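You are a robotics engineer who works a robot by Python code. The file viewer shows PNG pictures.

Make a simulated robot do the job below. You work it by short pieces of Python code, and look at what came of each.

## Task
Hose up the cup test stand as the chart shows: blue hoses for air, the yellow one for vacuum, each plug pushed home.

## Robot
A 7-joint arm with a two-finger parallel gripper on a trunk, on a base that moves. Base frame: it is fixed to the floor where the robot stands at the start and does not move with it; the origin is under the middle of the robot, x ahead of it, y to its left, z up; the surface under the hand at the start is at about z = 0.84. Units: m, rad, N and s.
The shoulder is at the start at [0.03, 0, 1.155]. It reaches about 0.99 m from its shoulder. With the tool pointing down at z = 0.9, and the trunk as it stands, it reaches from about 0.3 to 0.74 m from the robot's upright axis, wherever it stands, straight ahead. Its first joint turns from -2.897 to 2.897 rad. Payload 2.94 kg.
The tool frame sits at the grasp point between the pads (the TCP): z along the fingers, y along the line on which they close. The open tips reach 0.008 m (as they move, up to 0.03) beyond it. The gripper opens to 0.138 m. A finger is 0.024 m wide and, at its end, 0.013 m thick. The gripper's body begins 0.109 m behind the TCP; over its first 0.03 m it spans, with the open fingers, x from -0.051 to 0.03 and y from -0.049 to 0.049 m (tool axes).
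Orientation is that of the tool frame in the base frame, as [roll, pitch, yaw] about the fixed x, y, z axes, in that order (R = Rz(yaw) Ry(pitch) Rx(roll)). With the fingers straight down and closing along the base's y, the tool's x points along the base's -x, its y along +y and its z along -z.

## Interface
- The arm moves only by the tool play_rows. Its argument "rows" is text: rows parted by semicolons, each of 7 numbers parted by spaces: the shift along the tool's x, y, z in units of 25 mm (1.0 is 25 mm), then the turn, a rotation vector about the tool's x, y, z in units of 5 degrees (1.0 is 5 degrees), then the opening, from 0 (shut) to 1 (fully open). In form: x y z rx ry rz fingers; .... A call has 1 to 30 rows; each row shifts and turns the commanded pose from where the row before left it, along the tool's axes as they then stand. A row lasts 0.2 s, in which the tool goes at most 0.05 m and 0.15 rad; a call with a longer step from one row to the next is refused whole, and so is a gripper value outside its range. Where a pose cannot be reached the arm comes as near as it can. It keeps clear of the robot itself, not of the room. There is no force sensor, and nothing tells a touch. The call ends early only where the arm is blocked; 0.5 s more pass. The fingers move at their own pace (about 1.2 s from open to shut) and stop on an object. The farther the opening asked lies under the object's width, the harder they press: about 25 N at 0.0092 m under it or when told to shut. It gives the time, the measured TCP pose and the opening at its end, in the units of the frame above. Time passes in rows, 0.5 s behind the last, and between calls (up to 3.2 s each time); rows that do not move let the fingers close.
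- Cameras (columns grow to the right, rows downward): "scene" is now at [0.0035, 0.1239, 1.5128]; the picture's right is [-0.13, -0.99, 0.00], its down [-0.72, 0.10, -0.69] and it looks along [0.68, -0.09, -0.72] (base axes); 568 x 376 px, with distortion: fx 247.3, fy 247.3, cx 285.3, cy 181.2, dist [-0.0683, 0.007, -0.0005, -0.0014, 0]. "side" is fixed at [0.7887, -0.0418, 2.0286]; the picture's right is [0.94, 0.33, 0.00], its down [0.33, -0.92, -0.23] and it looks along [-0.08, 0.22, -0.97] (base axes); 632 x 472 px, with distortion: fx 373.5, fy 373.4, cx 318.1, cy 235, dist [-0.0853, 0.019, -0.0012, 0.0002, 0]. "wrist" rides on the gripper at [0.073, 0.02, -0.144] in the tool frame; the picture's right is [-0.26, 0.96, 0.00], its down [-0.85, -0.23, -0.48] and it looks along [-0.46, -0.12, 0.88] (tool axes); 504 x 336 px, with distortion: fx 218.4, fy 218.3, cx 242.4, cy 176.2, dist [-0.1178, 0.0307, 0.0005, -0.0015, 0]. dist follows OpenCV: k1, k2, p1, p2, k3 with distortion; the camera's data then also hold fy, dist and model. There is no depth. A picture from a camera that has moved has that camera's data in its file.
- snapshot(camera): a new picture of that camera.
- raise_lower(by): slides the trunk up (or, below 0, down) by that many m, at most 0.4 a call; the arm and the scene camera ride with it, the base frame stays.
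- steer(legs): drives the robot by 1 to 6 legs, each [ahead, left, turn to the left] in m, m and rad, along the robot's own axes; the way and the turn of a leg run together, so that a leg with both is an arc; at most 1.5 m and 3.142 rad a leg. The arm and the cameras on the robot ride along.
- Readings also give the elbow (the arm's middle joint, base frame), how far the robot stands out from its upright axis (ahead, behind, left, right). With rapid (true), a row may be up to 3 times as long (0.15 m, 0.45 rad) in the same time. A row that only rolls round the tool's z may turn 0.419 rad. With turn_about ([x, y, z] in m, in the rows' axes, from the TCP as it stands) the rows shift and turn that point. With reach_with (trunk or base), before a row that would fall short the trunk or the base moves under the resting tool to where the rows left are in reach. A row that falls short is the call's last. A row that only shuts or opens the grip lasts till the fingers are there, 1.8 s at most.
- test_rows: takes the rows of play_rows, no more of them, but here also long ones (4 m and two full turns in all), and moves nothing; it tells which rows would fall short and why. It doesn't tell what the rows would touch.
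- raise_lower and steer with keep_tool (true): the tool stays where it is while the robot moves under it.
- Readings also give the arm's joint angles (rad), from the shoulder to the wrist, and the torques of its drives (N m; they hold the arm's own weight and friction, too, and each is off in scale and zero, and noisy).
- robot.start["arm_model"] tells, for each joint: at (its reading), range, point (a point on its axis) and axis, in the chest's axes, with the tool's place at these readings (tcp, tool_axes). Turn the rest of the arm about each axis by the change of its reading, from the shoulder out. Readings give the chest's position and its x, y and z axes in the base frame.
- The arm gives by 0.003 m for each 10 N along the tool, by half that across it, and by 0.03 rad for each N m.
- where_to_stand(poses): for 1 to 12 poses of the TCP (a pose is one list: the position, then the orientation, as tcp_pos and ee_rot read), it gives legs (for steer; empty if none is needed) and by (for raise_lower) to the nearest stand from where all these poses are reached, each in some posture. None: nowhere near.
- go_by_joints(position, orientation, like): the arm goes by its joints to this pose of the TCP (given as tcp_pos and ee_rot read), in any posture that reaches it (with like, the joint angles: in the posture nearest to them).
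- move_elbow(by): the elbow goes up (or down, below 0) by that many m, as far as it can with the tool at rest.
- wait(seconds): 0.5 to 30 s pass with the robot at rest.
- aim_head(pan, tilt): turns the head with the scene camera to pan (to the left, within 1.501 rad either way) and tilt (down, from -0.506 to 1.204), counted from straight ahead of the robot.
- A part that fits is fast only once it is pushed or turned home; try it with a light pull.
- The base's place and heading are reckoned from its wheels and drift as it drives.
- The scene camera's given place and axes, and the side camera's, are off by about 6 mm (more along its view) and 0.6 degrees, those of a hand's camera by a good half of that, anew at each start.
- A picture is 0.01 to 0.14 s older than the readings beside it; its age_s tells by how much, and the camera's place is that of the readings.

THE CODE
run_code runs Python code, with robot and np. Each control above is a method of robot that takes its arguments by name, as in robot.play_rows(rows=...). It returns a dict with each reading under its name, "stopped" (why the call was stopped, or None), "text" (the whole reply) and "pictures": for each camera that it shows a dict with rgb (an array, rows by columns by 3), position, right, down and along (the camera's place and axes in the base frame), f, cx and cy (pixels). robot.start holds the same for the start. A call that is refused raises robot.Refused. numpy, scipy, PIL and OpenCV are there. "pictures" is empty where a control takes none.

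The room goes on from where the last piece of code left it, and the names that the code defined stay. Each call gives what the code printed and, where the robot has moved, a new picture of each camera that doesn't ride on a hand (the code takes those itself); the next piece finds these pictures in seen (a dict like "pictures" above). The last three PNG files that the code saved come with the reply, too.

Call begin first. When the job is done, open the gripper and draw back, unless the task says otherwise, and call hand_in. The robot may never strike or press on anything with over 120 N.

Request:
begin()

```text
The code runs in /workdir/runs/start0.
clock: 0.0
tcp_pos: [0.379, 0.2094, 1.1691]
ee_rot: [-3.142, 0.0, -3.141]
gripper_width: 0.1377
joint angles: [-0.504, 0.077, 0.038, 1.789, -0.003, 1.276, 0.543]
joint torques: [1.73, -13.66, -0.18, -5.9, -0.02, -0.14, 0.06]
elbow: [0.0863, 0.0311, 1.5111]
trunk travel left (down, up): [-0.375, 0.079]
robot x, y, heading: [0.0017, -0.0036, 0.0]
stands out: [0.429, 0.283, 0.302, 0.283]
chest position: [-0.0009, -0.0002, 1.1558]
chest axes: [[1.0, 0.0, 0.0], [0.0, 1.0, 0.0], [0.0, 0.0, 1.0]]
head pan, tilt: [-0.133, 0.808]
at 0 s; pictures: scene, side
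```

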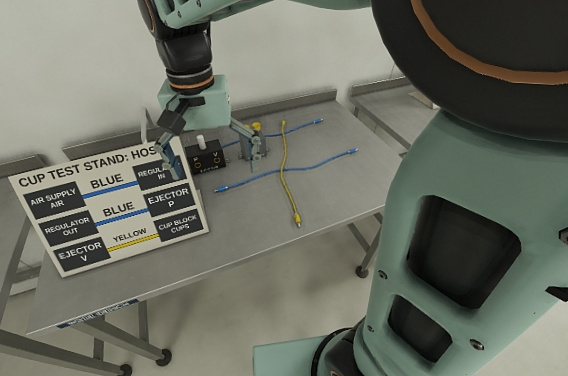

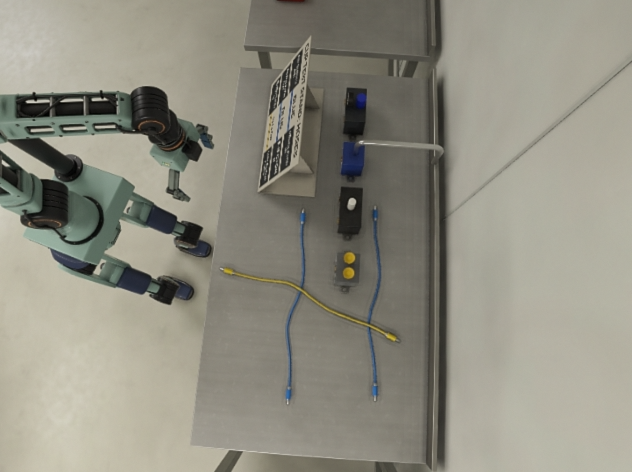

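```python
from PIL import Image
import json
s=robot.start
for k,v in s.items():
    if k!='pictures': print(k, v)
for c,p in s['pictures'].items():
    print(c,{k:v for k,v in p.items() if k!='rgb'})
def save(p,name,box=None,z=2):
    im=Image.fromarray(p['rgb'] if isinstance(p,dict) else p)
    if box: im=im.crop(box)
    im=im.resize((int(im.width*z),int(im.height*z)),Image.LANCZOS); im.save(name)
save(s['pictures']['scene'],'a.png',(0,80,380,300),3.5)
save(s['pictures']['side'],'b.png',(200,20,460,440),3)
w=robot.snapshot(camera='wrist')
print(w.keys())
save(w['pictures']['wrist'],'c.png',None,2.5)
```

```text
stopped None
text clock: 0.0
tcp_pos: [0.379, 0.2094, 1.1691]
ee_rot: [-3.142, 0.0, -3.141]
gripper_width: 0.1377
joint angles: [-0.504, 0.077, 0.038, 1.789, -0.003, 1.276, 0.543]
joint torques: [1.73, -13.66, -0.18, -5.9, -0.02, -0.14, 0.06]
elbow: [0.0863, 0.0311, 1.5111]
trunk travel left (down, up): [-0.375, 0.079]
robot x, y, heading: [0.0017, -0.0036, 0.0]
stands out: [0.429, 0.283, 0.302, 0.283]
chest position: [-0.0009, -0.0002, 1.1558]
chest axes: [[1.0, 0.0, 0.0], [0.0, 1.0, 0.0], [0.0, 0.0, 1.0]]
head pan, tilt: [-0.133, 0.808]
clock 0.0
tcp_pos [0.379, 0.2094, 1.1691]
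ee_rot [-3.142, 0.0, -3.141]
gripper_width 0.1377
joint angles [-0.504, 0.077, 0.038, 1.789, -0.003, 1.276, 0.543]
joint torques [1.73, -13.66, -0.18, -5.9, -0.02, -0.14, 0.06]
elbow [0.0863, 0.0311, 1.5111]
trunk travel left (down, up) [-0.375, 0.079]
robot x, y, heading [0.0017, -0.0036, 0.0]
stands out [0.429, 0.283, 0.302, 0.283]
chest position [-0.0009, -0.0002, 1.1558]
chest axes [[1.0, 0.0, 0.0], [0.0, 1.0, 0.0], [0.0, 0.0, 1.0]]
head pan, tilt [-0.133, 0.808]
arm_model {'at': [-0.50492, 0.07662, 0.0377, 1.78984, -0.00297, 1.27514, 0.5435], 'range': [[-2.86234, 2.86234], [-1.46608, 2.05949], [-2.56563, 2.56563], [0.03491, 2.56563], [-2.86234, 2.86234], [-2.00713, 2.00713], [-3.00197, 3.00197]], 'point': [[0.03, 0.0, -0.14], [0.03, 0.0, 0.0], [0.0372, 0.004, 0.1077], [0.0833, 0.031, 0.3563], [0.1836, 0.0914, 0.3564], [0.3785, 0.2092, 0.2871], [0.3785, 0.2092, 0.2171]], 'axis': [[0.0, 0.0, -1.0], [-0.4838, 0.8752, 0.0], [0.067, 0.037, 0.9971], [-0.5164, 0.8564, 0.0029], [0.8188, 0.4947, -0.2913], [-0.5171, 0.8559, 0.0], [0.0, 0.0001, -1.0]], 'slides': [False, False, False, False, False, False, False], 'tcp': [0.3785, 0.2092, 0.0151], 'tool_axes': [[-1.0, 0.0001, 0.0], [0.0001, 1.0, 0.0001], [0.0, 0.0001, -1.0]]}
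scene {'position': array([0.0035, 0.1239, 1.5128]), 'right': array([-0.132 , -0.9912,  0.    ]), 'down': array([-0.7168,  0.0955, -0.6908]), 'along': array([ 0.6847, -0.0912, -0.7231]), 'f': 247.3, 'cx': 285.3, 'cy': 181.2, 'fy': 247.3, 'dist': array([-0.0683,  0.007 , -0.0005, -0.0014,  0.    ]), 'model': 'radial', 'age_s': 0.029}
wrist {'position': array([0.3058, 0.2292, 1.3142]), 'right': array([ 2.619e-01,  9.651e-01, -1.000e-04]), 'down': array([ 0.8485, -0.2301,  0.4764]), 'along': array([ 0.4598, -0.1249, -0.8792]), 'f': 218.4, 'cx': 242.4, 'cy': 176.2, 'fy': 218.3, 'dist': array([-0.1178,  0.0307,  0.0005, -0.0015,  0.    ]), 'model': 'radial', 'age_s': 0.023}
side {'position': array([ 0.7887, -0.0418,  2.0286]), 'right': array([0.9425, 0.3343, 0.    ]), 'down': array([ 0.3254, -0.9174, -0.229 ]), 'along': array([-0.0766,  0.2158, -0.9734]), 'f': 373.5, 'cx': 318.1, 'cy': 235.0, 'fy': 373.4, 'dist': array([-0.0853,  0.019 , -0.0012,  0.0002,  0.    ]), 'model': 'radial', 'age_s': 0.042}
dict_keys(['stopped', 'text', 'taken', 'pictures'])
at 0 s; pictures: a.png, b.png, c.png
```

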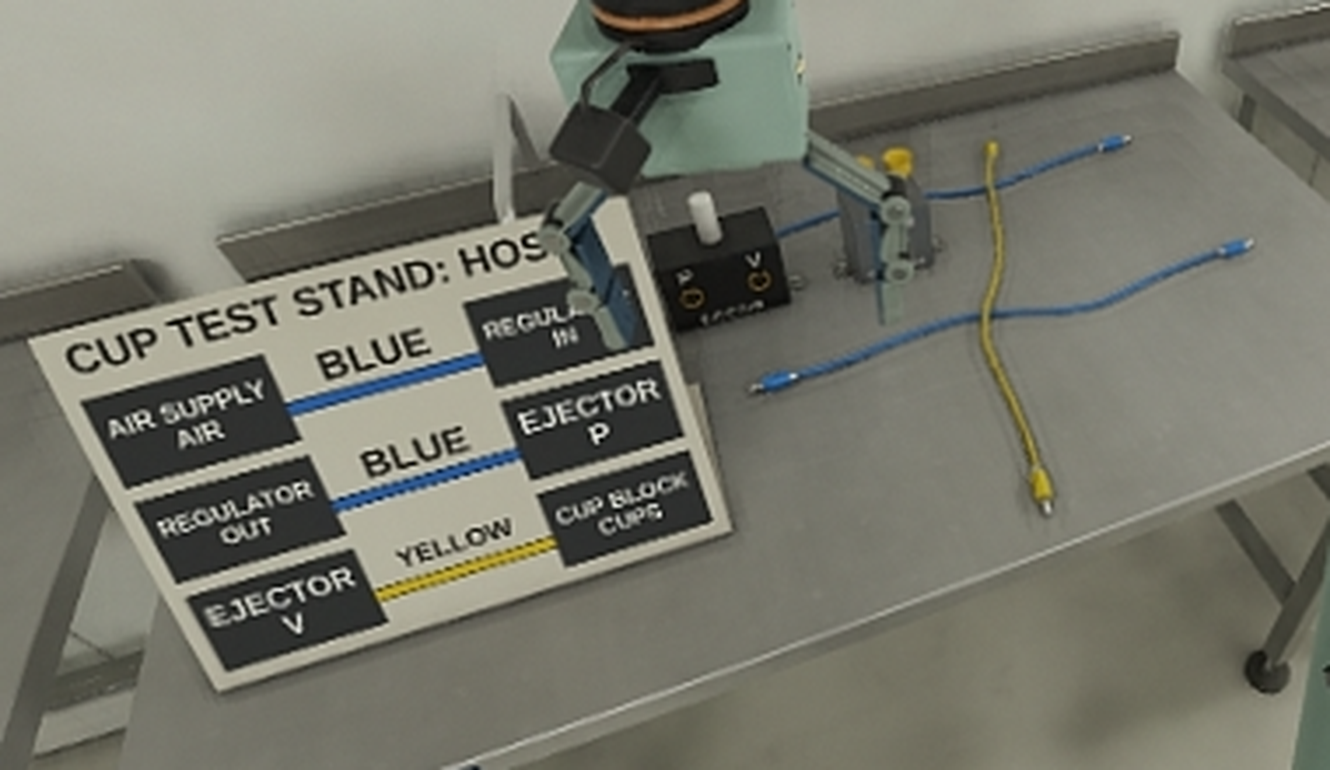

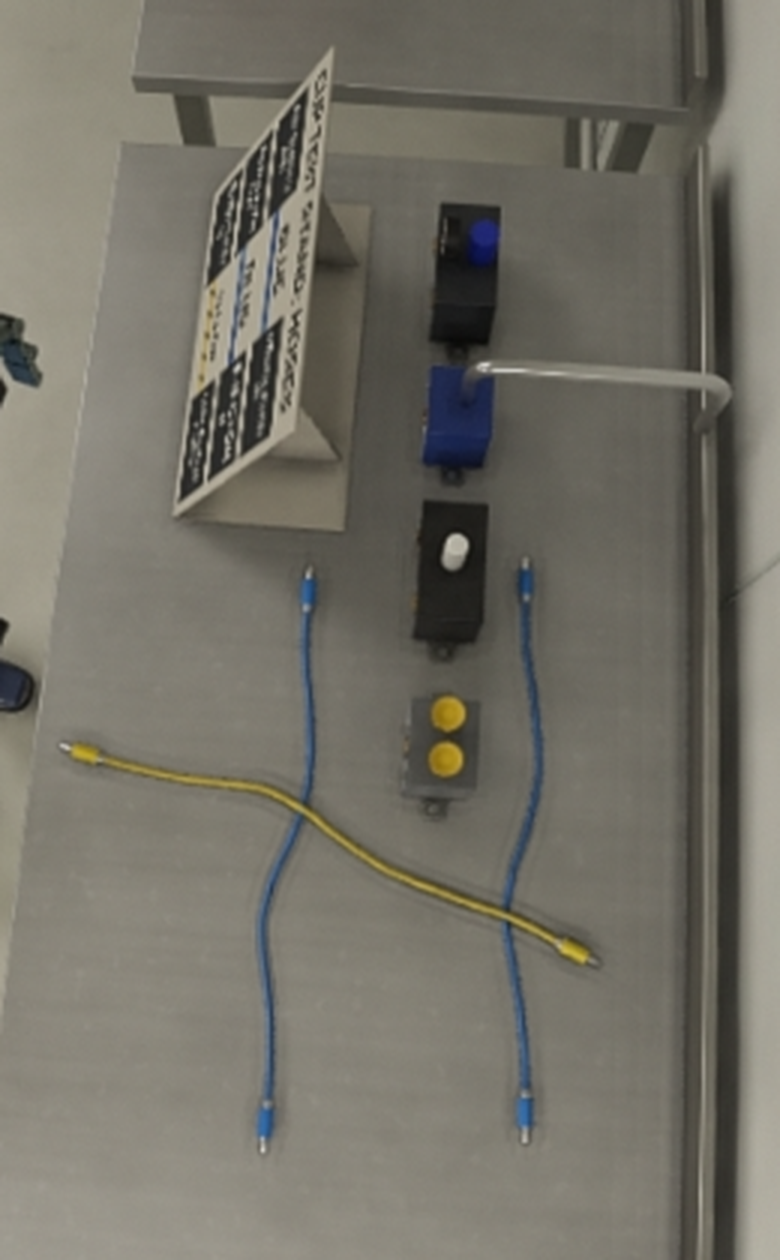

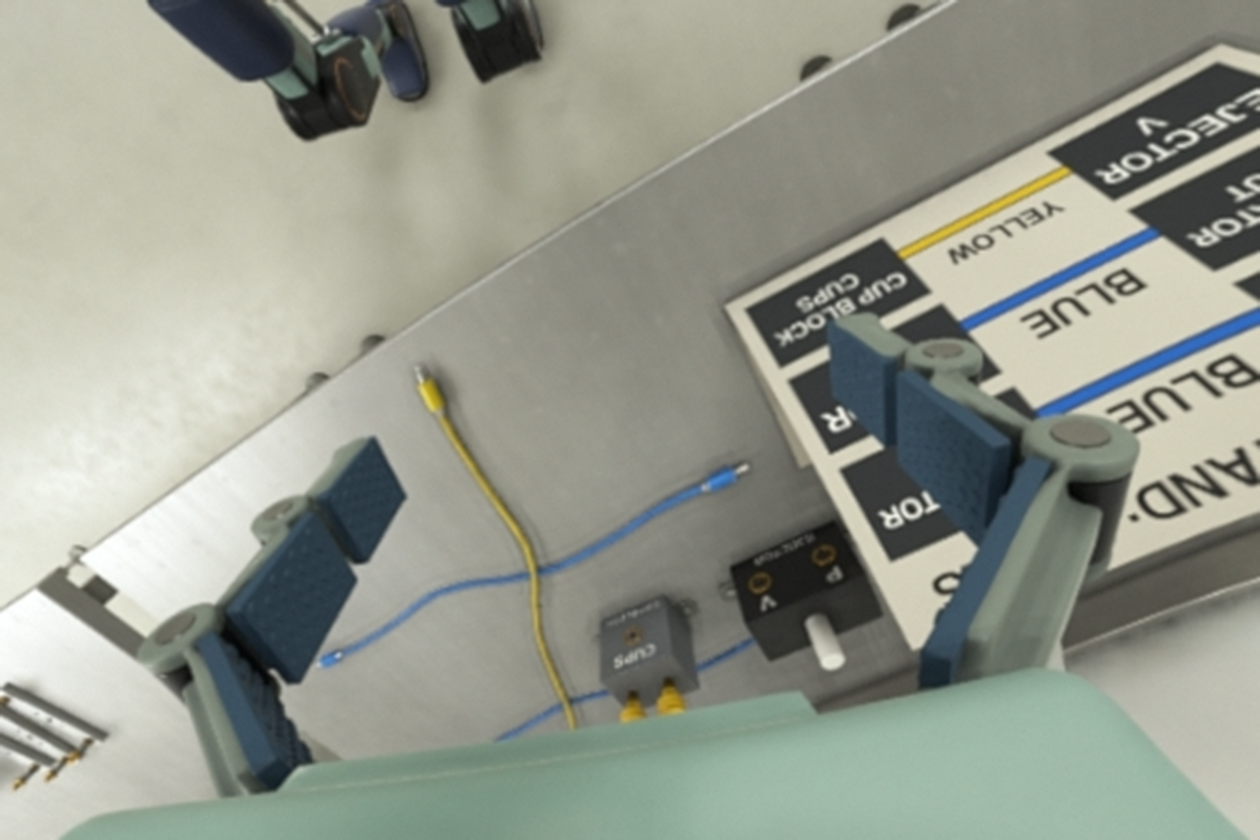

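```python
import cv2
from scipy.spatial.transform import Rotation as Rot
np.set_printoptions(precision=4,suppress=True)
def K(p): return np.array([[p['f'],0,p['cx']],[0,p['fy'],p['cy']],[0,0,1.]])
def camR(p): return np.stack([p['right'],p['down'],p['along']],1)
def ray(p,u,v):
    xy=cv2.undistortPointsIter(np.array([[[u,v]]],float),K(p),np.array(p['dist']),None,None,(3,100,1e-9))[0,0]
    d=camR(p)@np.array([xy[0],xy[1],1.]); return np.array(p['position']),d/np.linalg.norm(d)
def onz(p,u,v,z):
    o,d=ray(p,u,v); return o+d*(z-o[2])/d[2]
def proj(p,X):
    X=np.atleast_2d(np.array(X,float)); c=(X-p['position'])@camR(p)
    return cv2.projectPoints(c,np.zeros(3),np.zeros(3),K(p),np.array(p['dist']))[0][:,0].squeeze()
def tri(obs):
    A=np.zeros((3,3));b=np.zeros(3);rs=[]
    for p,u,v in obs:
        o,d=ray(p,u,v);M=np.eye(3)-np.outer(d,d);A+=M;b+=M@o;rs.append((o,M))
    X=np.linalg.solve(A,b); return X,[round(float(np.linalg.norm(M@(X-o))),4) for o,M in rs]
S0=s['pictures']['side'];C0=s['pictures']['scene'];W0=w['pictures']['wrist']
sd=lambda x,y:(S0,200+x/3-.33,20+y/3-.33)
sc=lambda x,y:(C0,x/3.5-.36,80+y/3.5-.36)
wr=lambda x,y:(W0,x/2.5-.3,y/2.5-.3)
print('yellow near plug',tri([sd(86,754),sc(1042,487),wr(430,393)]))
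print('blue1 left plug',tri([sd(308,594),sc(777,382),wr(719,480)]))
print('blue1 right',tri([sd(265,1122),sc(1234,248),wr(331,660)]))
print('blue2 right',tri([sd(525,1111),sc(1113,145)]))
print('chart bottom R',tri([sd(174,516),sc(732,530),wr(724,303)]))
print('chart top R',tri([sd(293,433),sc(627,196),wr(915,650)]))
print('chart top L',tri([sd(332,48),sc(28,340)]))
print('chart bot L',tri([sd(215,192),sc(220,690),wr(1222,44)]))
print('ej P',tri([sc(692,298),wr(823,555)]))
print('ej V',tri([sc(759,280),wr(760,583)]))
print('silencer',tri([sd(457,544),sc(701,198),wr(831,660)]))
for n,xy in dict(baseR=(345,530),baseL=(371,206),tabL=(122,143),tabL2=(690,176),tabF=(0,1040),y2=(573,951),b2l=(526,580),ej=(414,640),ej2=(483,644),cup=(402,796),cup2=(474,800),air=(423,464),reg=(430,341)).items():
    print(n,onz(*sd(*xy),0.84))
```

```text
yellow near plug (array([0.4619, 0.0165, 0.8421]), [0.0039, 0.0065, 0.0044])
blue1 left plug (array([0.6263, 0.2649, 0.8447]), [0.0061, 0.0094, 0.0034])
blue1 right (array([ 0.7732, -0.2699,  0.848 ]), [0.0016, 0.0042, 0.0037])
blue2 right (array([ 1.0171, -0.1729,  0.8458]), [0.0021, 0.0021])
chart bottom R (array([0.4509, 0.3003, 0.8406]), [0.0055, 0.0083, 0.0045])
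chart top R (array([0.5976, 0.3367, 1.1062]), [0.0087, 0.0075, 0.0017])
chart top L (array([0.4858, 0.7397, 1.1099]), [0.0109, 0.0109])
chart bot L (array([0.3417, 0.7061, 0.8477]), [0.0078, 0.0089, 0.0014])
ej P (array([0.6483, 0.3329, 0.9554]), [0.0038, 0.0038])
ej V (array([0.6705, 0.2736, 0.9507]), [0.0015, 0.0015])
silencer (array([0.7656, 0.3264, 0.9803]), [0.005, 0.0083, 0.004])
baseR [0.6398 0.3434 0.84  ]
baseL [0.5293 0.7463 0.84  ]
tabL [0.2062 0.7308 0.84  ]
tabL2 [0.8859 0.9231 0.84  ]
tabF [ 0.4907 -0.2916  0.84  ]
y2 [ 1.0157 -0.0086  0.84  ]
b2l [0.8482 0.3556 0.84  ]
ej [0.7533 0.2495 0.84  ]
ej2 [0.8258 0.2704 0.84  ]
cup [0.7963 0.0844 0.84  ]
cup2 [0.8696 0.1058 0.84  ]
air [0.6967 0.4475 0.84  ]
reg [0.6549 0.5969 0.84  ]
at 0 s; pictures: none, as the robot has not moved
```

```python
TH=np.radians(15.5)
U=np.array([np.cos(TH),np.sin(TH),0]);V=np.array([-np.sin(TH),np.cos(TH),0]);Z=np.array([0,0,1.])
RT=np.stack([U,V,Z],1)
def T(x): return np.array(x)@RT      # base -> table
def B(x): return RT@np.array(x,float) # table -> base
st={'r':s,'g':1.0}
def upd(r):
    if 'tcp_pos' in r: st['r']=r
    if r.get('stopped'): print('STOPPED',r['stopped'])
    return r
def pose():
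    r=st['r']; return np.array(r['tcp_pos']),Rot.from_euler('xyz',r['ee_rot']).as_matrix()
def rep():
    r=st['r'];p,R=pose()
    print('t',r['clock'],'tcpT',T(p),'x',T(R[:,0]),'z',T(R[:,2]),'w',r['gripper_width'],'\n q',r['joint angles'],'elbT',T(r['elbow']),'base',r['robot x, y, heading'],T([*r['robot x, y, heading'][:2],0])[:2],'out',r['stands out'],'trunk',r['trunk travel left (down, up)'])
def snap(c='wrist'):
    return robot.snapshot(camera=c)['pictures'][c]
r=upd(robot.raise_lower(by=0.07));rep()
r=upd(robot.aim_head(pan=0.0,tilt=1.2));rep()
for n,xy in dict(foot1=(211,249),foot2=(193,292),knee1=(198,236),knee2=(174,293)).items():
    print(n,[T(onz(S0,*xy,z)) for z in (0.05,0.45)])
print('pelvis',[T(onz(S0,135,185,z)) for z in (0.8,0.9)],[T(onz(S0,108,247,z)) for z in (0.8,0.9)])
```

```text
t 1.4 tcpT [0.4209 0.1006 1.2395] x [-0.9638  0.2667  0.    ] z [ 0.0001  0.0004 -1.    ] w 0.1377 
 q [-0.511, 0.077, 0.031, 1.791, -0.002, 1.274, 0.543] elbT [0.0875 0.0079 1.578 ] base [0.0017, -0.0036, 0.0] [ 0.0007 -0.0039] out [0.43, 0.283, 0.302, 0.283] trunk [-0.445, 0.009]
t 2.7 tcpT [0.4209 0.1004 1.24  ] x [-0.9638  0.2667  0.    ] z [ 0.0001  0.0004 -1.    ] w 0.1377 
 q [-0.511, 0.077, 0.031, 1.789, -0.002, 1.276, 0.543] elbT [0.0875 0.0079 1.578 ] base [0.0017, -0.0036, 0.0] [ 0.0007 -0.0039] out [0.43, 0.283, 0.302, 0.283] trunk [-0.445, 0.009]
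foot1 [array([0.141 , 0.0942, 0.05  ]), array([0.2638, 0.0244, 0.45  ])]
foot2 [array([ 0.0746, -0.1443,  0.05  ]), array([ 0.2109, -0.1659,  0.45  ])]
knee1 [array([0.059 , 0.1611, 0.05  ]), array([0.1984, 0.0777, 0.45  ])]
knee2 [array([-0.0276, -0.1579,  0.05  ]), array([ 0.1294, -0.1767,  0.45  ])]
pelvis [array([0.0638, 0.1738, 0.8   ]), array([0.1196, 0.1392, 0.9   ])] [array([ 0.0093, -0.0565,  0.8   ]), array([ 0.0695, -0.0724,  0.9   ])]
at 3 s; pictures: scene, side
```

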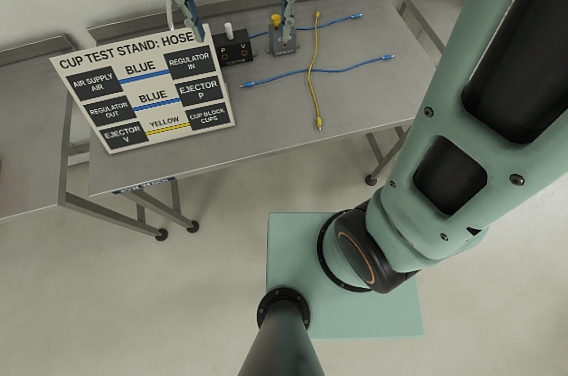

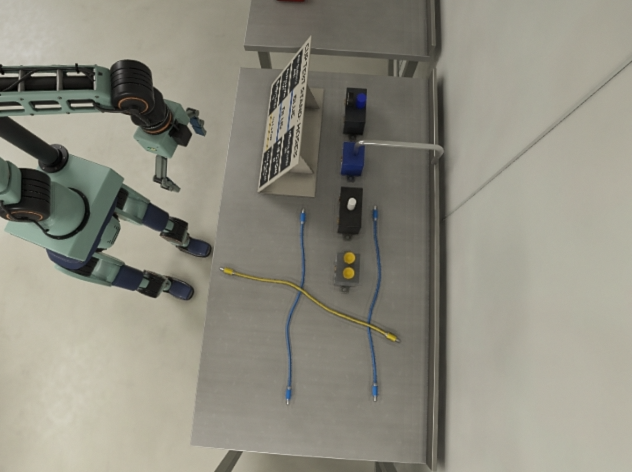

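```python
tgt=B([0.15,0.05,0])
r=upd(robot.steer(legs=[[0,0,float(TH)],[0.15,0.05,0]]));rep()
r=upd(robot.aim_head(pan=-0.1,tilt=0.8))
W=snap();save(W,'c.png',None,2.5)
```

```text
t 5.3 tcpT [0.5295 0.2585 1.2401] x [-1.     -0.0001  0.    ] z [ 0.     -0.0004 -1.    ] w 0.1377 
 q [-0.511, 0.077, 0.031, 1.789, -0.002, 1.276, 0.543] elbT [0.234  0.081  1.5819] base [0.131, 0.0881, 0.268] [0.1498 0.0499] out [0.43, 0.283, 0.302, 0.283] trunk [-0.445, 0.009]
at 7 s; pictures: scene, side, c.png
```

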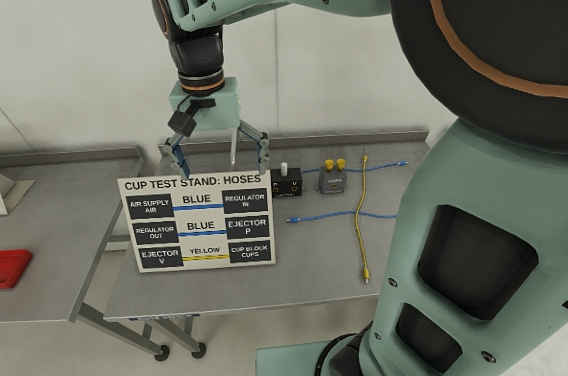

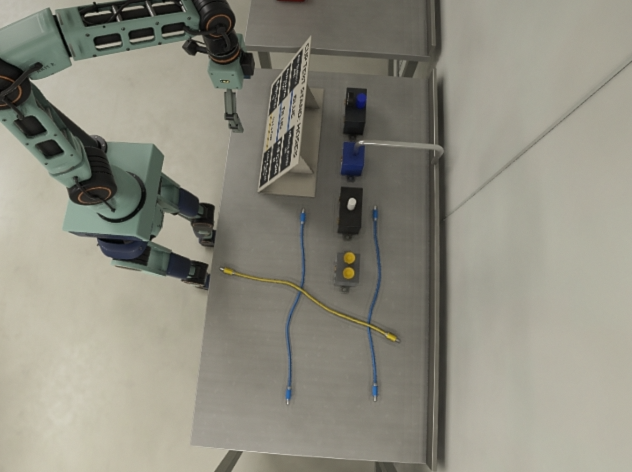

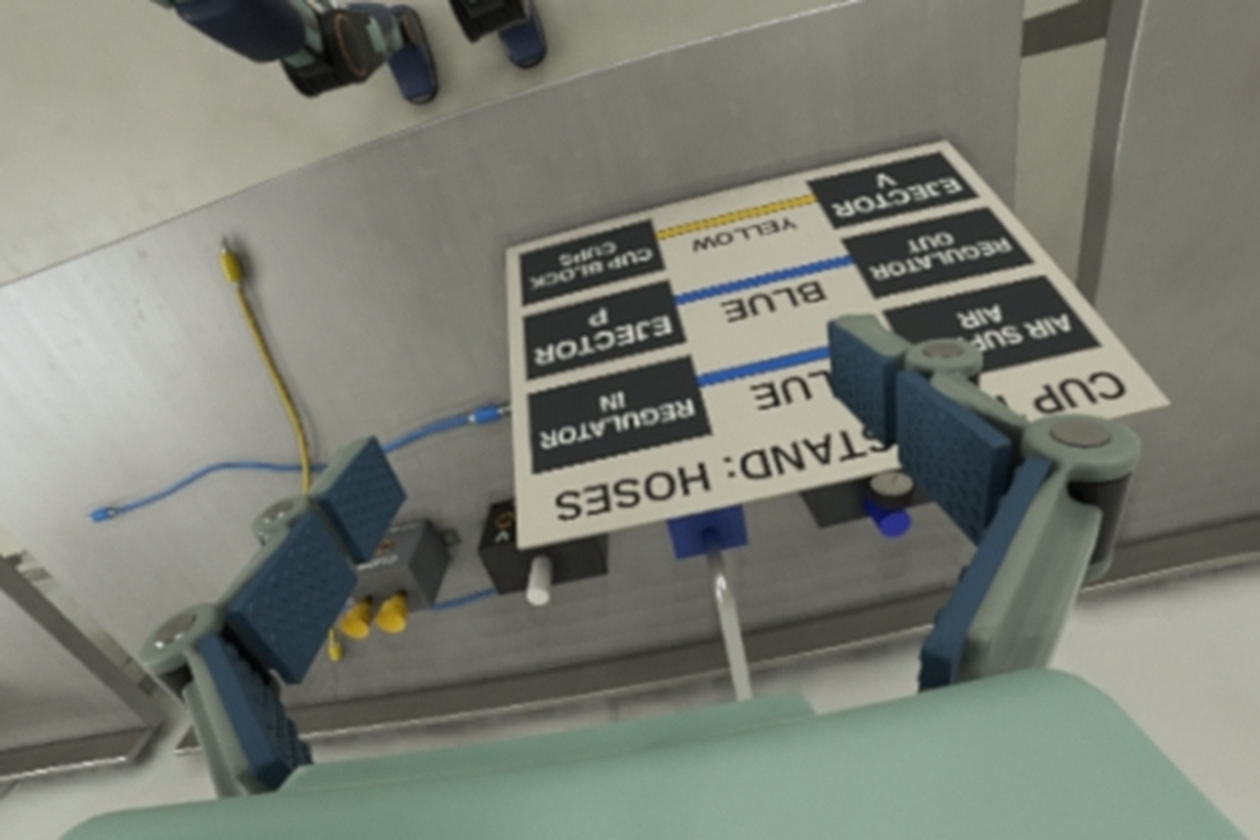

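```python
def toolR(yaw=0,tilt=0,roll=0):
    R0=np.stack([-U,V,-Z],1)
    # tilt>0: fingers point ahead (+U), body leans to the robot; roll about tool x
    return Rot.from_rotvec(Z*np.radians(yaw)).as_matrix()@R0@Rot.from_rotvec([0,-np.radians(tilt),0]).as_matrix()@Rot.from_rotvec([np.radians(roll),0,0]).as_matrix()
def mkrows(wps,p,R,g,step=0.03,rstep=0.12):
    rows=[]
    for (pt,Rt) in wps:
        rv=Rot.from_matrix(R.T@Rt).as_rotvec()
        n=max(1,int(np.ceil(max(np.linalg.norm(pt-p)/step,np.linalg.norm(rv)/rstep)-1e-6)))
        dp=(pt-p)/n
        for i in range(n):
            d=R.T@dp
            rows.append([*(d/0.025),*(np.degrees(rv/n)/5),g])
            p=p+dp;R=R@Rot.from_rotvec(rv/n).as_matrix()
    return rows
fmt=lambda rows:'; '.join(' '.join('%.4f'%x for x in r) for r in rows)
def go(wps,g=None,step=0.03,rstep=0.12,test=False,quiet=False,**kw):
    if isinstance(wps,tuple): wps=[wps]
    if g is None: g=st['g']
    p,R=pose()
    W_=[(B(a),b) for a,b in wps]
    rows=mkrows(W_,p,R,g,step if not test else 1,rstep if not test else 0.5)
    if test:
        print(robot.test_rows(rows=fmt(rows))['text']);return
    st['g']=g
    for i in range(0,len(rows),30):
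        r=upd(robot.play_rows(rows=fmt(rows[i:i+30]),**kw))
        if r['stopped']: break
    p,R=pose()
    if not quiet:
        rep();print(' err',T(p-W_[-1][0]),np.degrees(T(Rot.from_matrix(R@W_[-1][1].T).as_rotvec())))
    return r
def grip(g,n=1):
    st['g']=g;r=upd(robot.play_rows(rows=fmt([[0,0,0,0,0,0,g]]*n)));print('width',r['gripper_width']);return r
print(T(toolR(0,20)[:,2]))
go([([0.62,-0.03,1.24],toolR()),([0.70,-0.03,1.0],toolR())],test=True)
r=go([([0.62,-0.03,1.24],toolR()),([0.70,-0.03,1.0],toolR())])
print(r['text'])
W1=snap();save(W1,'c.png',None,2.5)
```

```text
[ 0.342   0.     -0.9397]
every row is in reach
t 11.0 tcpT [ 0.7005 -0.0294  1.0002] x [-1.     -0.0001  0.001 ] z [-0.001  -0.0004 -1.    ] w 0.1377 
 q [-0.017, 0.674, -0.232, 1.67, 0.197, 0.822, -0.3] elbT [0.4316 0.0464 1.4849] base [0.1315, 0.0884, 0.268] [0.1503 0.05  ] out [0.6, 0.283, 0.283, 0.283] trunk [-0.445, 0.009]
 err [0.0005 0.0006 0.0002] [-0.0233  0.0573  0.0038]
clock: 11.0
tcp_pos: [0.6829, 0.1589, 1.0002]
ee_rot: [3.142, -0.001, -2.871]
gripper_width: 0.1377
joint angles: [-0.017, 0.674, -0.232, 1.67, 0.197, 0.822, -0.3]
joint torques: [1.68, -22.83, -1.38, -4.3, -0.04, -0.15, 0.01]
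elbow: [0.4035, 0.16, 1.4849]
joints allow a turn about the tool's z of: [3.84, -3.665]
trunk travel left (down, up): [-0.445, 0.009]
robot x, y, heading: [0.1315, 0.0884, 0.268]
stands out: [0.6, 0.283, 0.283, 0.283]
chest position: [0.1329, 0.0883, 1.2248]
chest axes: [[0.9636, 0.2674, 0.0003], [-0.2674, 0.9636, 0.0001], [-0.0003, -0.0002, 1.0]]
head pan, tilt: [-0.099, 0.799]
at 11 s; pictures: scene, side, c.png
```

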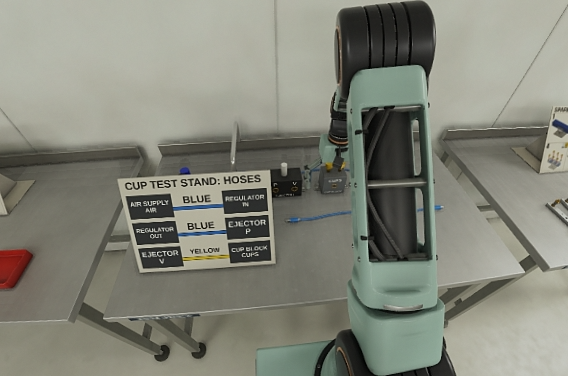

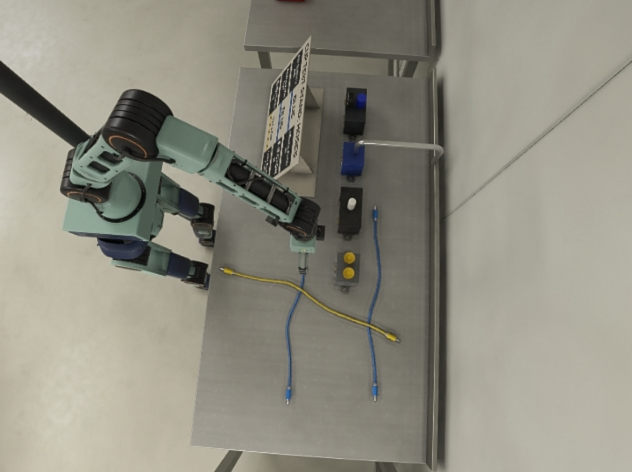

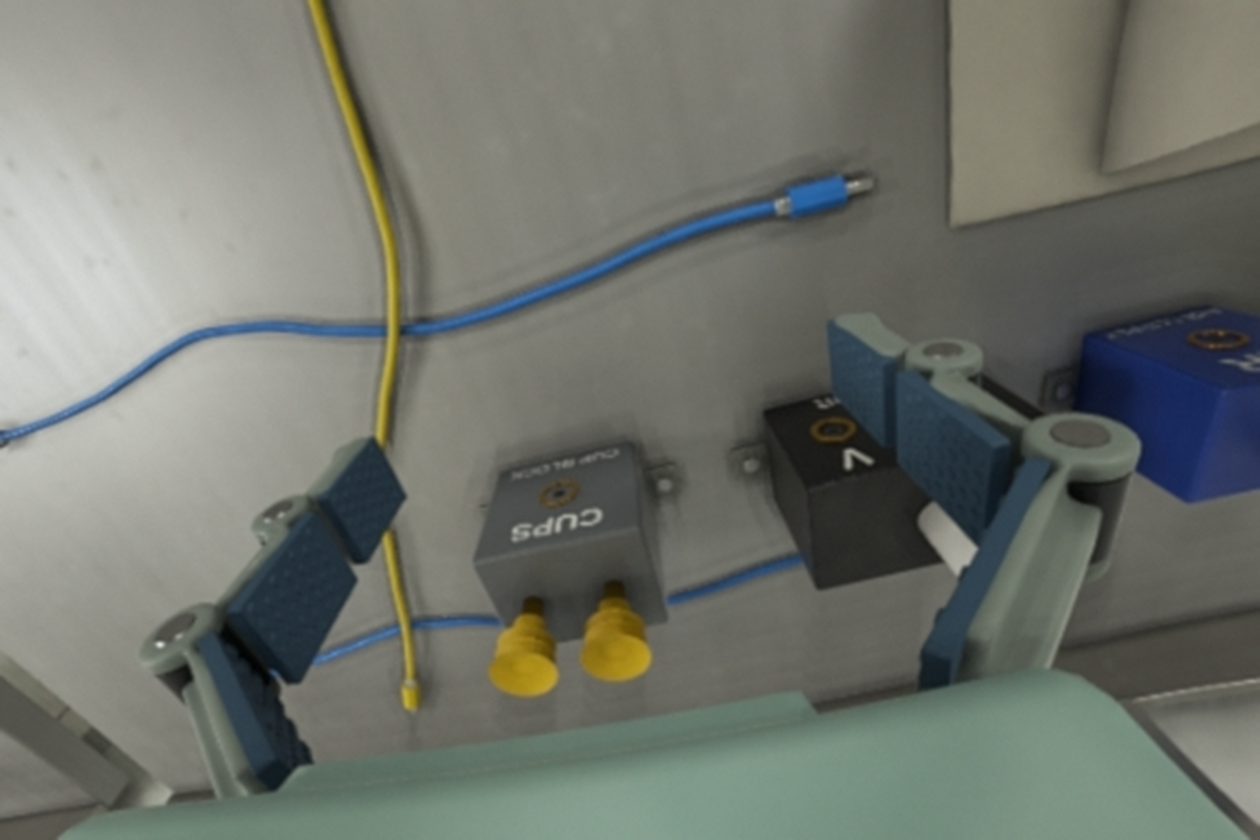

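```python
views={'W1':(W1,None)}
def view(name):
    p=snap();views[name]=(p,pose());return p
def mont(ims,name,cols=2,z=1.8):
    ims=[Image.fromarray(i['rgb'] if isinstance(i,dict) else i) for i in ims]
    ims=[i.resize((int(i.width*z),int(i.height*z)),Image.LANCZOS) for i in ims]
    w_=max(i.width for i in ims);h_=max(i.height for i in ims);rows=(len(ims)+cols-1)//cols
    M=Image.new('RGB',(w_*cols,h_*rows))
    for k,i in enumerate(ims): M.paste(i,((k%cols)*w_,(k//cols)*h_))
    M.save(name)
views['W1']=(W1,pose())
go(([0.72,-0.03,0.91],toolR(0,0)));view('A')
go(([0.72,-0.03,0.90],toolR(0,30)));view('B')
go(([0.69,0.0,0.92],toolR(45,25)));view('C')
save(views['A'][0],'a.png',None,2.5);save(views['B'][0],'b.png',None,2.5);save(views['C'][0],'c.png',None,2.5)
```

```text
t 12.2 tcpT [ 0.7193 -0.0302  0.9094] x [-1.     -0.0001  0.001 ] z [-0.001  -0.0004 -1.    ] w 0.1377 
 q [0.014, 0.878, -0.188, 1.59, 0.227, 0.696, -0.312] elbT [0.48   0.0409 1.428 ] base [0.1315, 0.0884, 0.268] [0.1503 0.05  ] out [0.619, 0.283, 0.283, 0.283] trunk [-0.445, 0.009]
 err [-0.0007 -0.0002 -0.0006] [-0.0233  0.0573  0.0038]
t 14.2 tcpT [ 0.7203 -0.031   0.9011] x [-0.8658  0.0017 -0.5003] z [ 0.5003 -0.0026 -0.8658] w 0.1377 
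 q [0.436, 0.792, 0.278, 2.075, 0.257, -0.222, -0.552] elbT [ 0.4402 -0.0618  1.455 ] base [0.1315, 0.0884, 0.268] [0.1503 0.05  ] out [0.583, 0.283, 0.283, 0.283] trunk [-0.445, 0.009]
 err [ 0.0003 -0.001   0.0011] [-0.079  -0.0229 -0.1564]
t 16.1 tcpT [0.691  0.0015 0.9196] x [-0.6363 -0.6474 -0.4196] z [ 0.2945  0.2988 -0.9077] w 0.1377 
 q [0.808, 0.86, 0.632, 1.963, -0.243, 0.262, -0.967] elbT [ 0.3941 -0.1464  1.4387] base [0.1315, 0.0884, 0.268] [0.1503 0.05  ] out [0.606, 0.283, 0.283, 0.283] trunk [-0.445, 0.009]
 err [ 0.001   0.0015 -0.0004] [-0.1573  0.1125  0.4824]
at 16 s; pictures: scene, side, a.png, b.png, c.png
```

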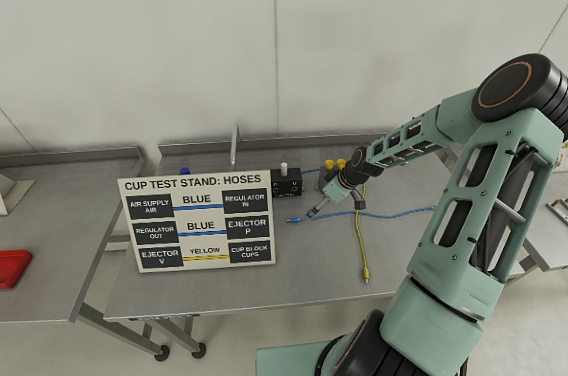

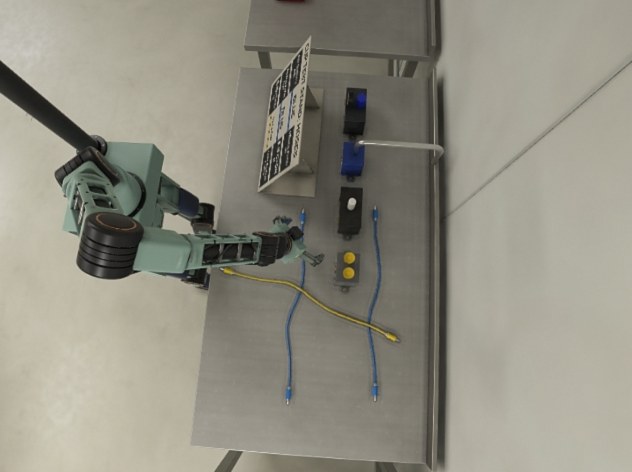

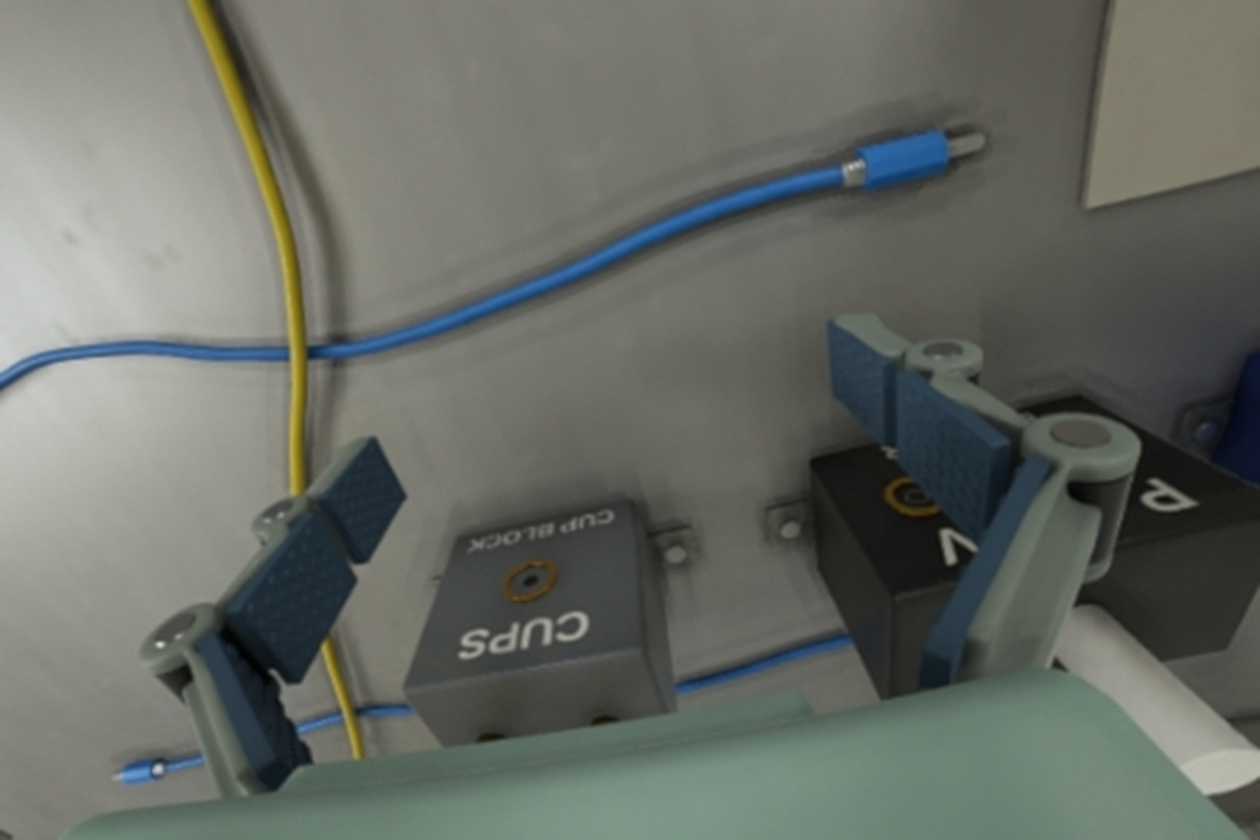

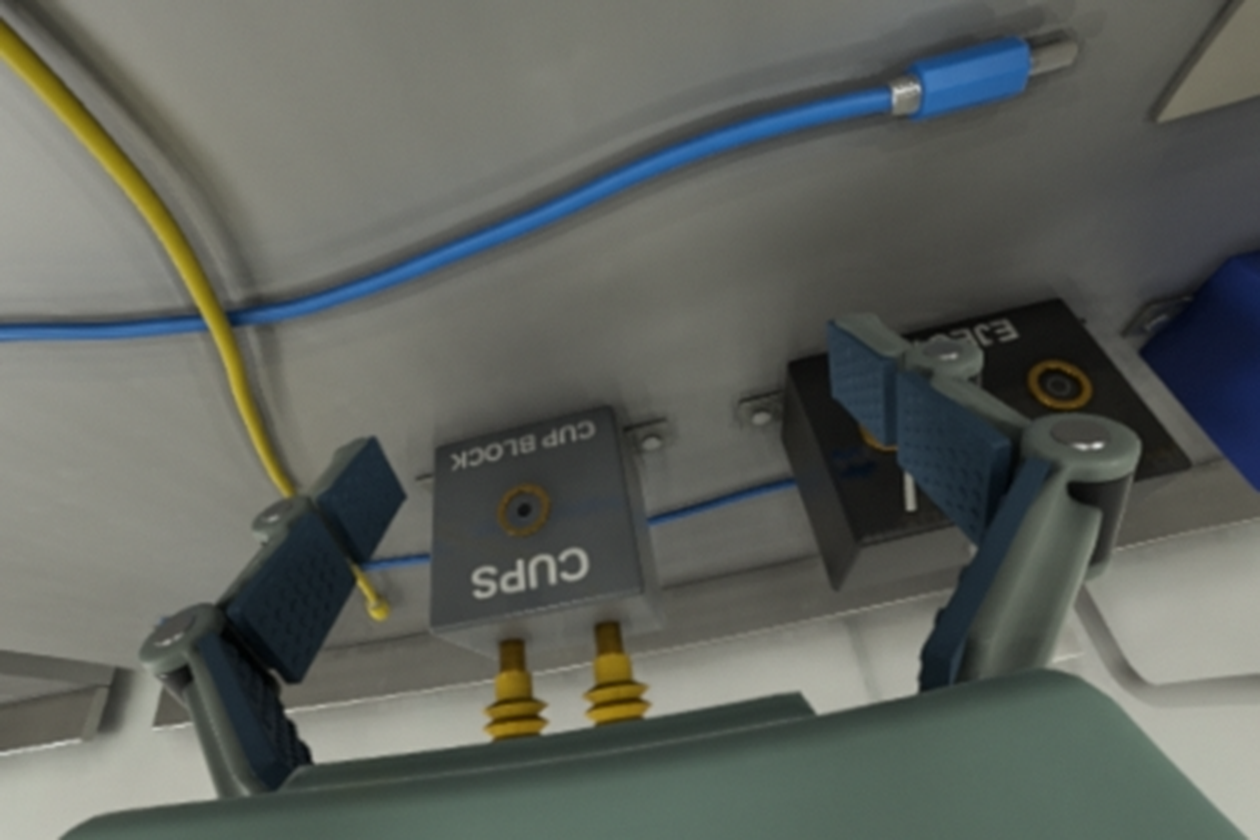

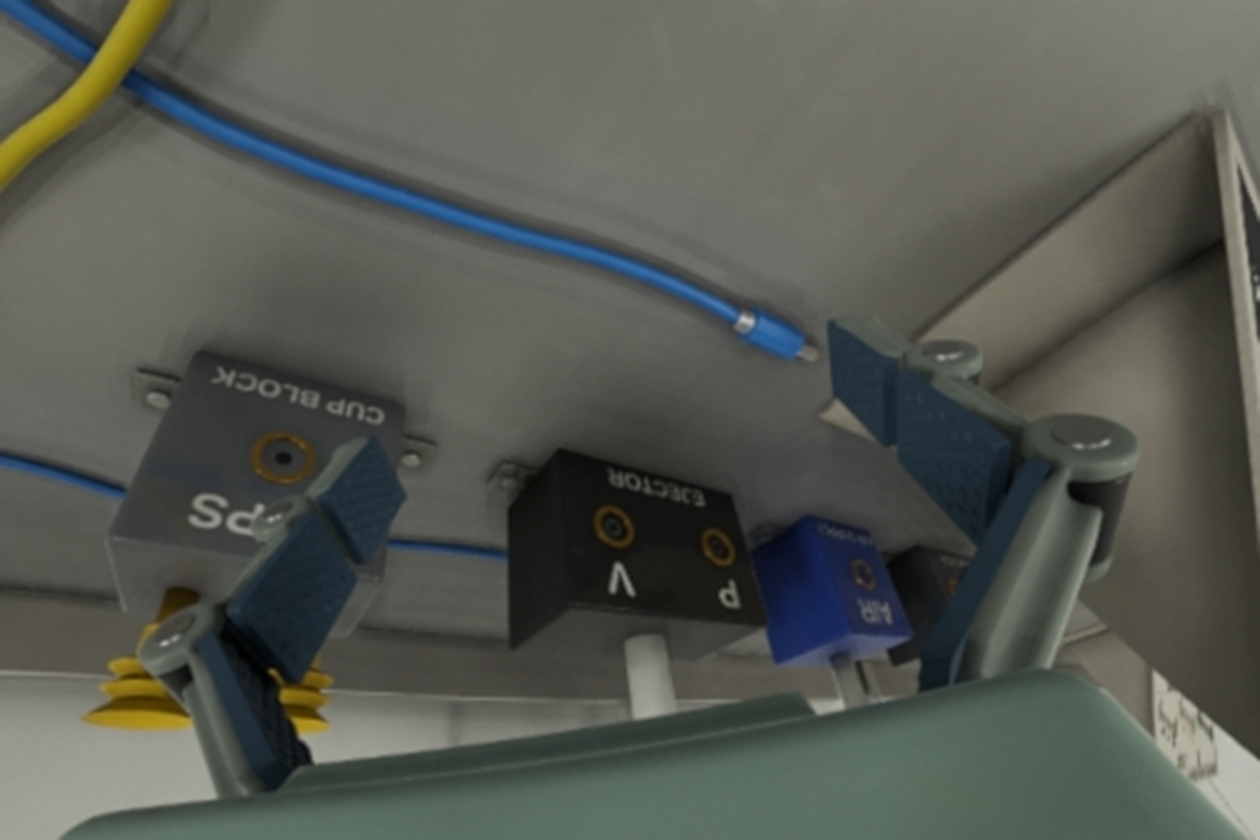

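```python
def ob(n,x,y,z=2.5): return (views[n][0],(x+.5)/z-.5,(y+.5)/z-.5)
views['W']=(W,None)
F={'cups':[('W1',559,492),('A',530,581),('B',524,510),('C',283,457)],
'V':[('W1',833,430),('C',615,526)],
'P':[('B',1060,385),('C',718,547)],
'AIR':[('W1',1219,339),('C',863,575)],
'boltcL':[('W1',665,484),('A',677,553),('B',652,443),('C',411,459)],
'bolteR':[('W1',751,466),('A',791,529),('B',762,417)],
'tip':[('W1',874,184),('A',985,140),('B',1077,47),('C',817,356)],
'basec':[('W1',952,226),('A',1087,209),('B',1155,122),('C',820,411)],
'cupTR':[('W1',474,562),('A',404,689),('B',431,630),('C',108,538)],
'cupBL':[('W1',633,442),('A',632,498),('B',611,406),('C',404,402)],
'ejBR':[('W1',763,409),('A',809,460),('B',788,362),('C',558,449)],
'ejTR':[('W1',806,488),('A',892,596),('B',860,543),('C',568,603)],
'ejTL':[('B',1191,467),('C',765,624)],
'ejBL':[('A',1077,394),('B',1058,298),('C',731,492)],
'chartBR':[('W',506,247),('C',1222,112)],
}
for k,v in F.items():
    X,e=tri([ob(*o) for o in v]);print(k,T(X),e)
for n,a,b in [('chartTR',(519,548),(293,433)),('chartTL',(1169,403),(332,48)),('chartBL',(947,141),(215,192)),('pipe top',(722,596),(478,369)),('knob',(893,522),(485,236)),('sil',(539,594),(457,544))]:
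    X,e=tri([ob('W',*a),sd(*b)]);print(n,T(X),e)
```

```text
cups [ 0.7895 -0.082   0.8835] [0.0027, 0.0021, 0.0013, 0.0022]
V [0.7891 0.0737 0.8832] [0.0019, 0.0019]
P [0.8104 0.1659 0.8713] [0.0009, 0.0009]
AIR [0.7923 0.2965 0.8813] [0.0029, 0.0029]
boltcL [ 0.8266 -0.0237  0.8426] [0.0024, 0.002, 0.0011, 0.0028]
bolteR [0.8262 0.0342 0.8431] [0.0015, 0.0018, 0.0008]
tip [0.6738 0.1238 0.8425] [0.0017, 0.0018, 0.0013, 0.0029]
basec [0.7078 0.1694 0.837 ] [0.0027, 0.0029, 0.0016, 0.0036]
cupTR [ 0.7918 -0.126   0.9275] [0.0019, 0.0017, 0.0009, 0.0017]
cupBL [ 0.7935 -0.0376  0.8361] [0.002, 0.0012, 0.0015, 0.0025]
ejBR [0.7922 0.0467 0.8385] [0.0032, 0.0021, 0.0014, 0.0035]
ejTR [0.7922 0.0461 0.9269] [0.0024, 0.0018, 0.0022, 0.0035]
ejTL [0.8119 0.1932 0.9205] [0.0019, 0.0019]
ejBL [0.799  0.1826 0.8319] [0.0018, 0.001, 0.0024]
chartBR [0.5131 0.1649 0.8449] [0.0027, 0.0027]
chartTR [0.666  0.1594 1.1014] [0.0025, 0.0025]
chartTL [0.6667 0.5768 1.1065] [0.0041, 0.0041]
chartBL [0.518  0.5879 0.839 ] [0.002, 0.002]
pipe top [0.8358 0.283  1.0114] [0.004, 0.004]
knob [0.8399 0.4672 0.9615] [0.0022, 0.0022]
sil [0.8246 0.107  0.9742] [0.0003, 0.0003]
at 16 s; pictures: none, as the robot has not moved
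```

```python
go(([0.70,-0.05,0.95],toolR(0,15)),quiet=True)
go(([0.70,-0.03,0.93],toolR(-40,15)));view('D')
go(([0.70,0.0,1.0],toolR(0,10)),quiet=True)
go(([0.74,0.03,1.0],toolR(80,10)));view('E')
go(([0.76,0.0,1.03],toolR(130,0)));view('F')
save(views['D'][0],'a.png',None,2.5);save(views['E'][0],'b.png',None,2.5);save(views['F'][0],'c.png',None,2.5)
```

```text
t 19.4 tcpT [ 0.7018 -0.0274  0.9296] x [-0.7428  0.6194 -0.2542] z [ 0.1969 -0.1608 -0.9672] w 0.1377 
 q [-0.206, 0.742, -0.349, 1.897, 0.234, 0.335, 0.449] elbT [0.4435 0.092  1.4739] base [0.1315, 0.0884, 0.268] [0.1503 0.05  ] out [0.613, 0.283, 0.283, 0.283] trunk [-0.445, 0.009]
 err [ 0.0018  0.0026 -0.0004] [0.2866 0.1188 0.2107]
t 23.8 tcpT [0.7406 0.0302 0.999 ] x [-0.176  -0.9687 -0.1751] z [ 0.0209  0.1742 -0.9845] w 0.1377 
 q [0.382, 0.773, 0.384, 1.538, -0.117, 0.867, -1.419] elbT [ 0.4418 -0.0399  1.4608] base [0.1315, 0.0884, 0.268] [0.1503 0.05  ] out [0.68, 0.283, 0.283, 0.283] trunk [-0.445, 0.009]
 err [ 0.0006  0.0002 -0.001 ] [ 0.188   0.5735 -0.1919]
t 25.8 tcpT [ 0.7589 -0.0011  1.0301] x [ 0.6429 -0.766  -0.001 ] z [ 0.0082  0.0082 -0.9999] w 0.1377 
 q [0.408, 0.792, 0.499, 1.424, -0.403, 1.018, -2.094] elbT [ 0.4447 -0.047   1.4585] base [0.1315, 0.0884, 0.268] [0.1503 0.05  ] out [0.682, 0.283, 0.283, 0.283] trunk [-0.445, 0.009]
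 err [-0.0011 -0.0011  0.0001] [ 0.4709 -0.472   0.0076]
at 26 s; pictures: scene, side, a.png, b.png, c.png
```

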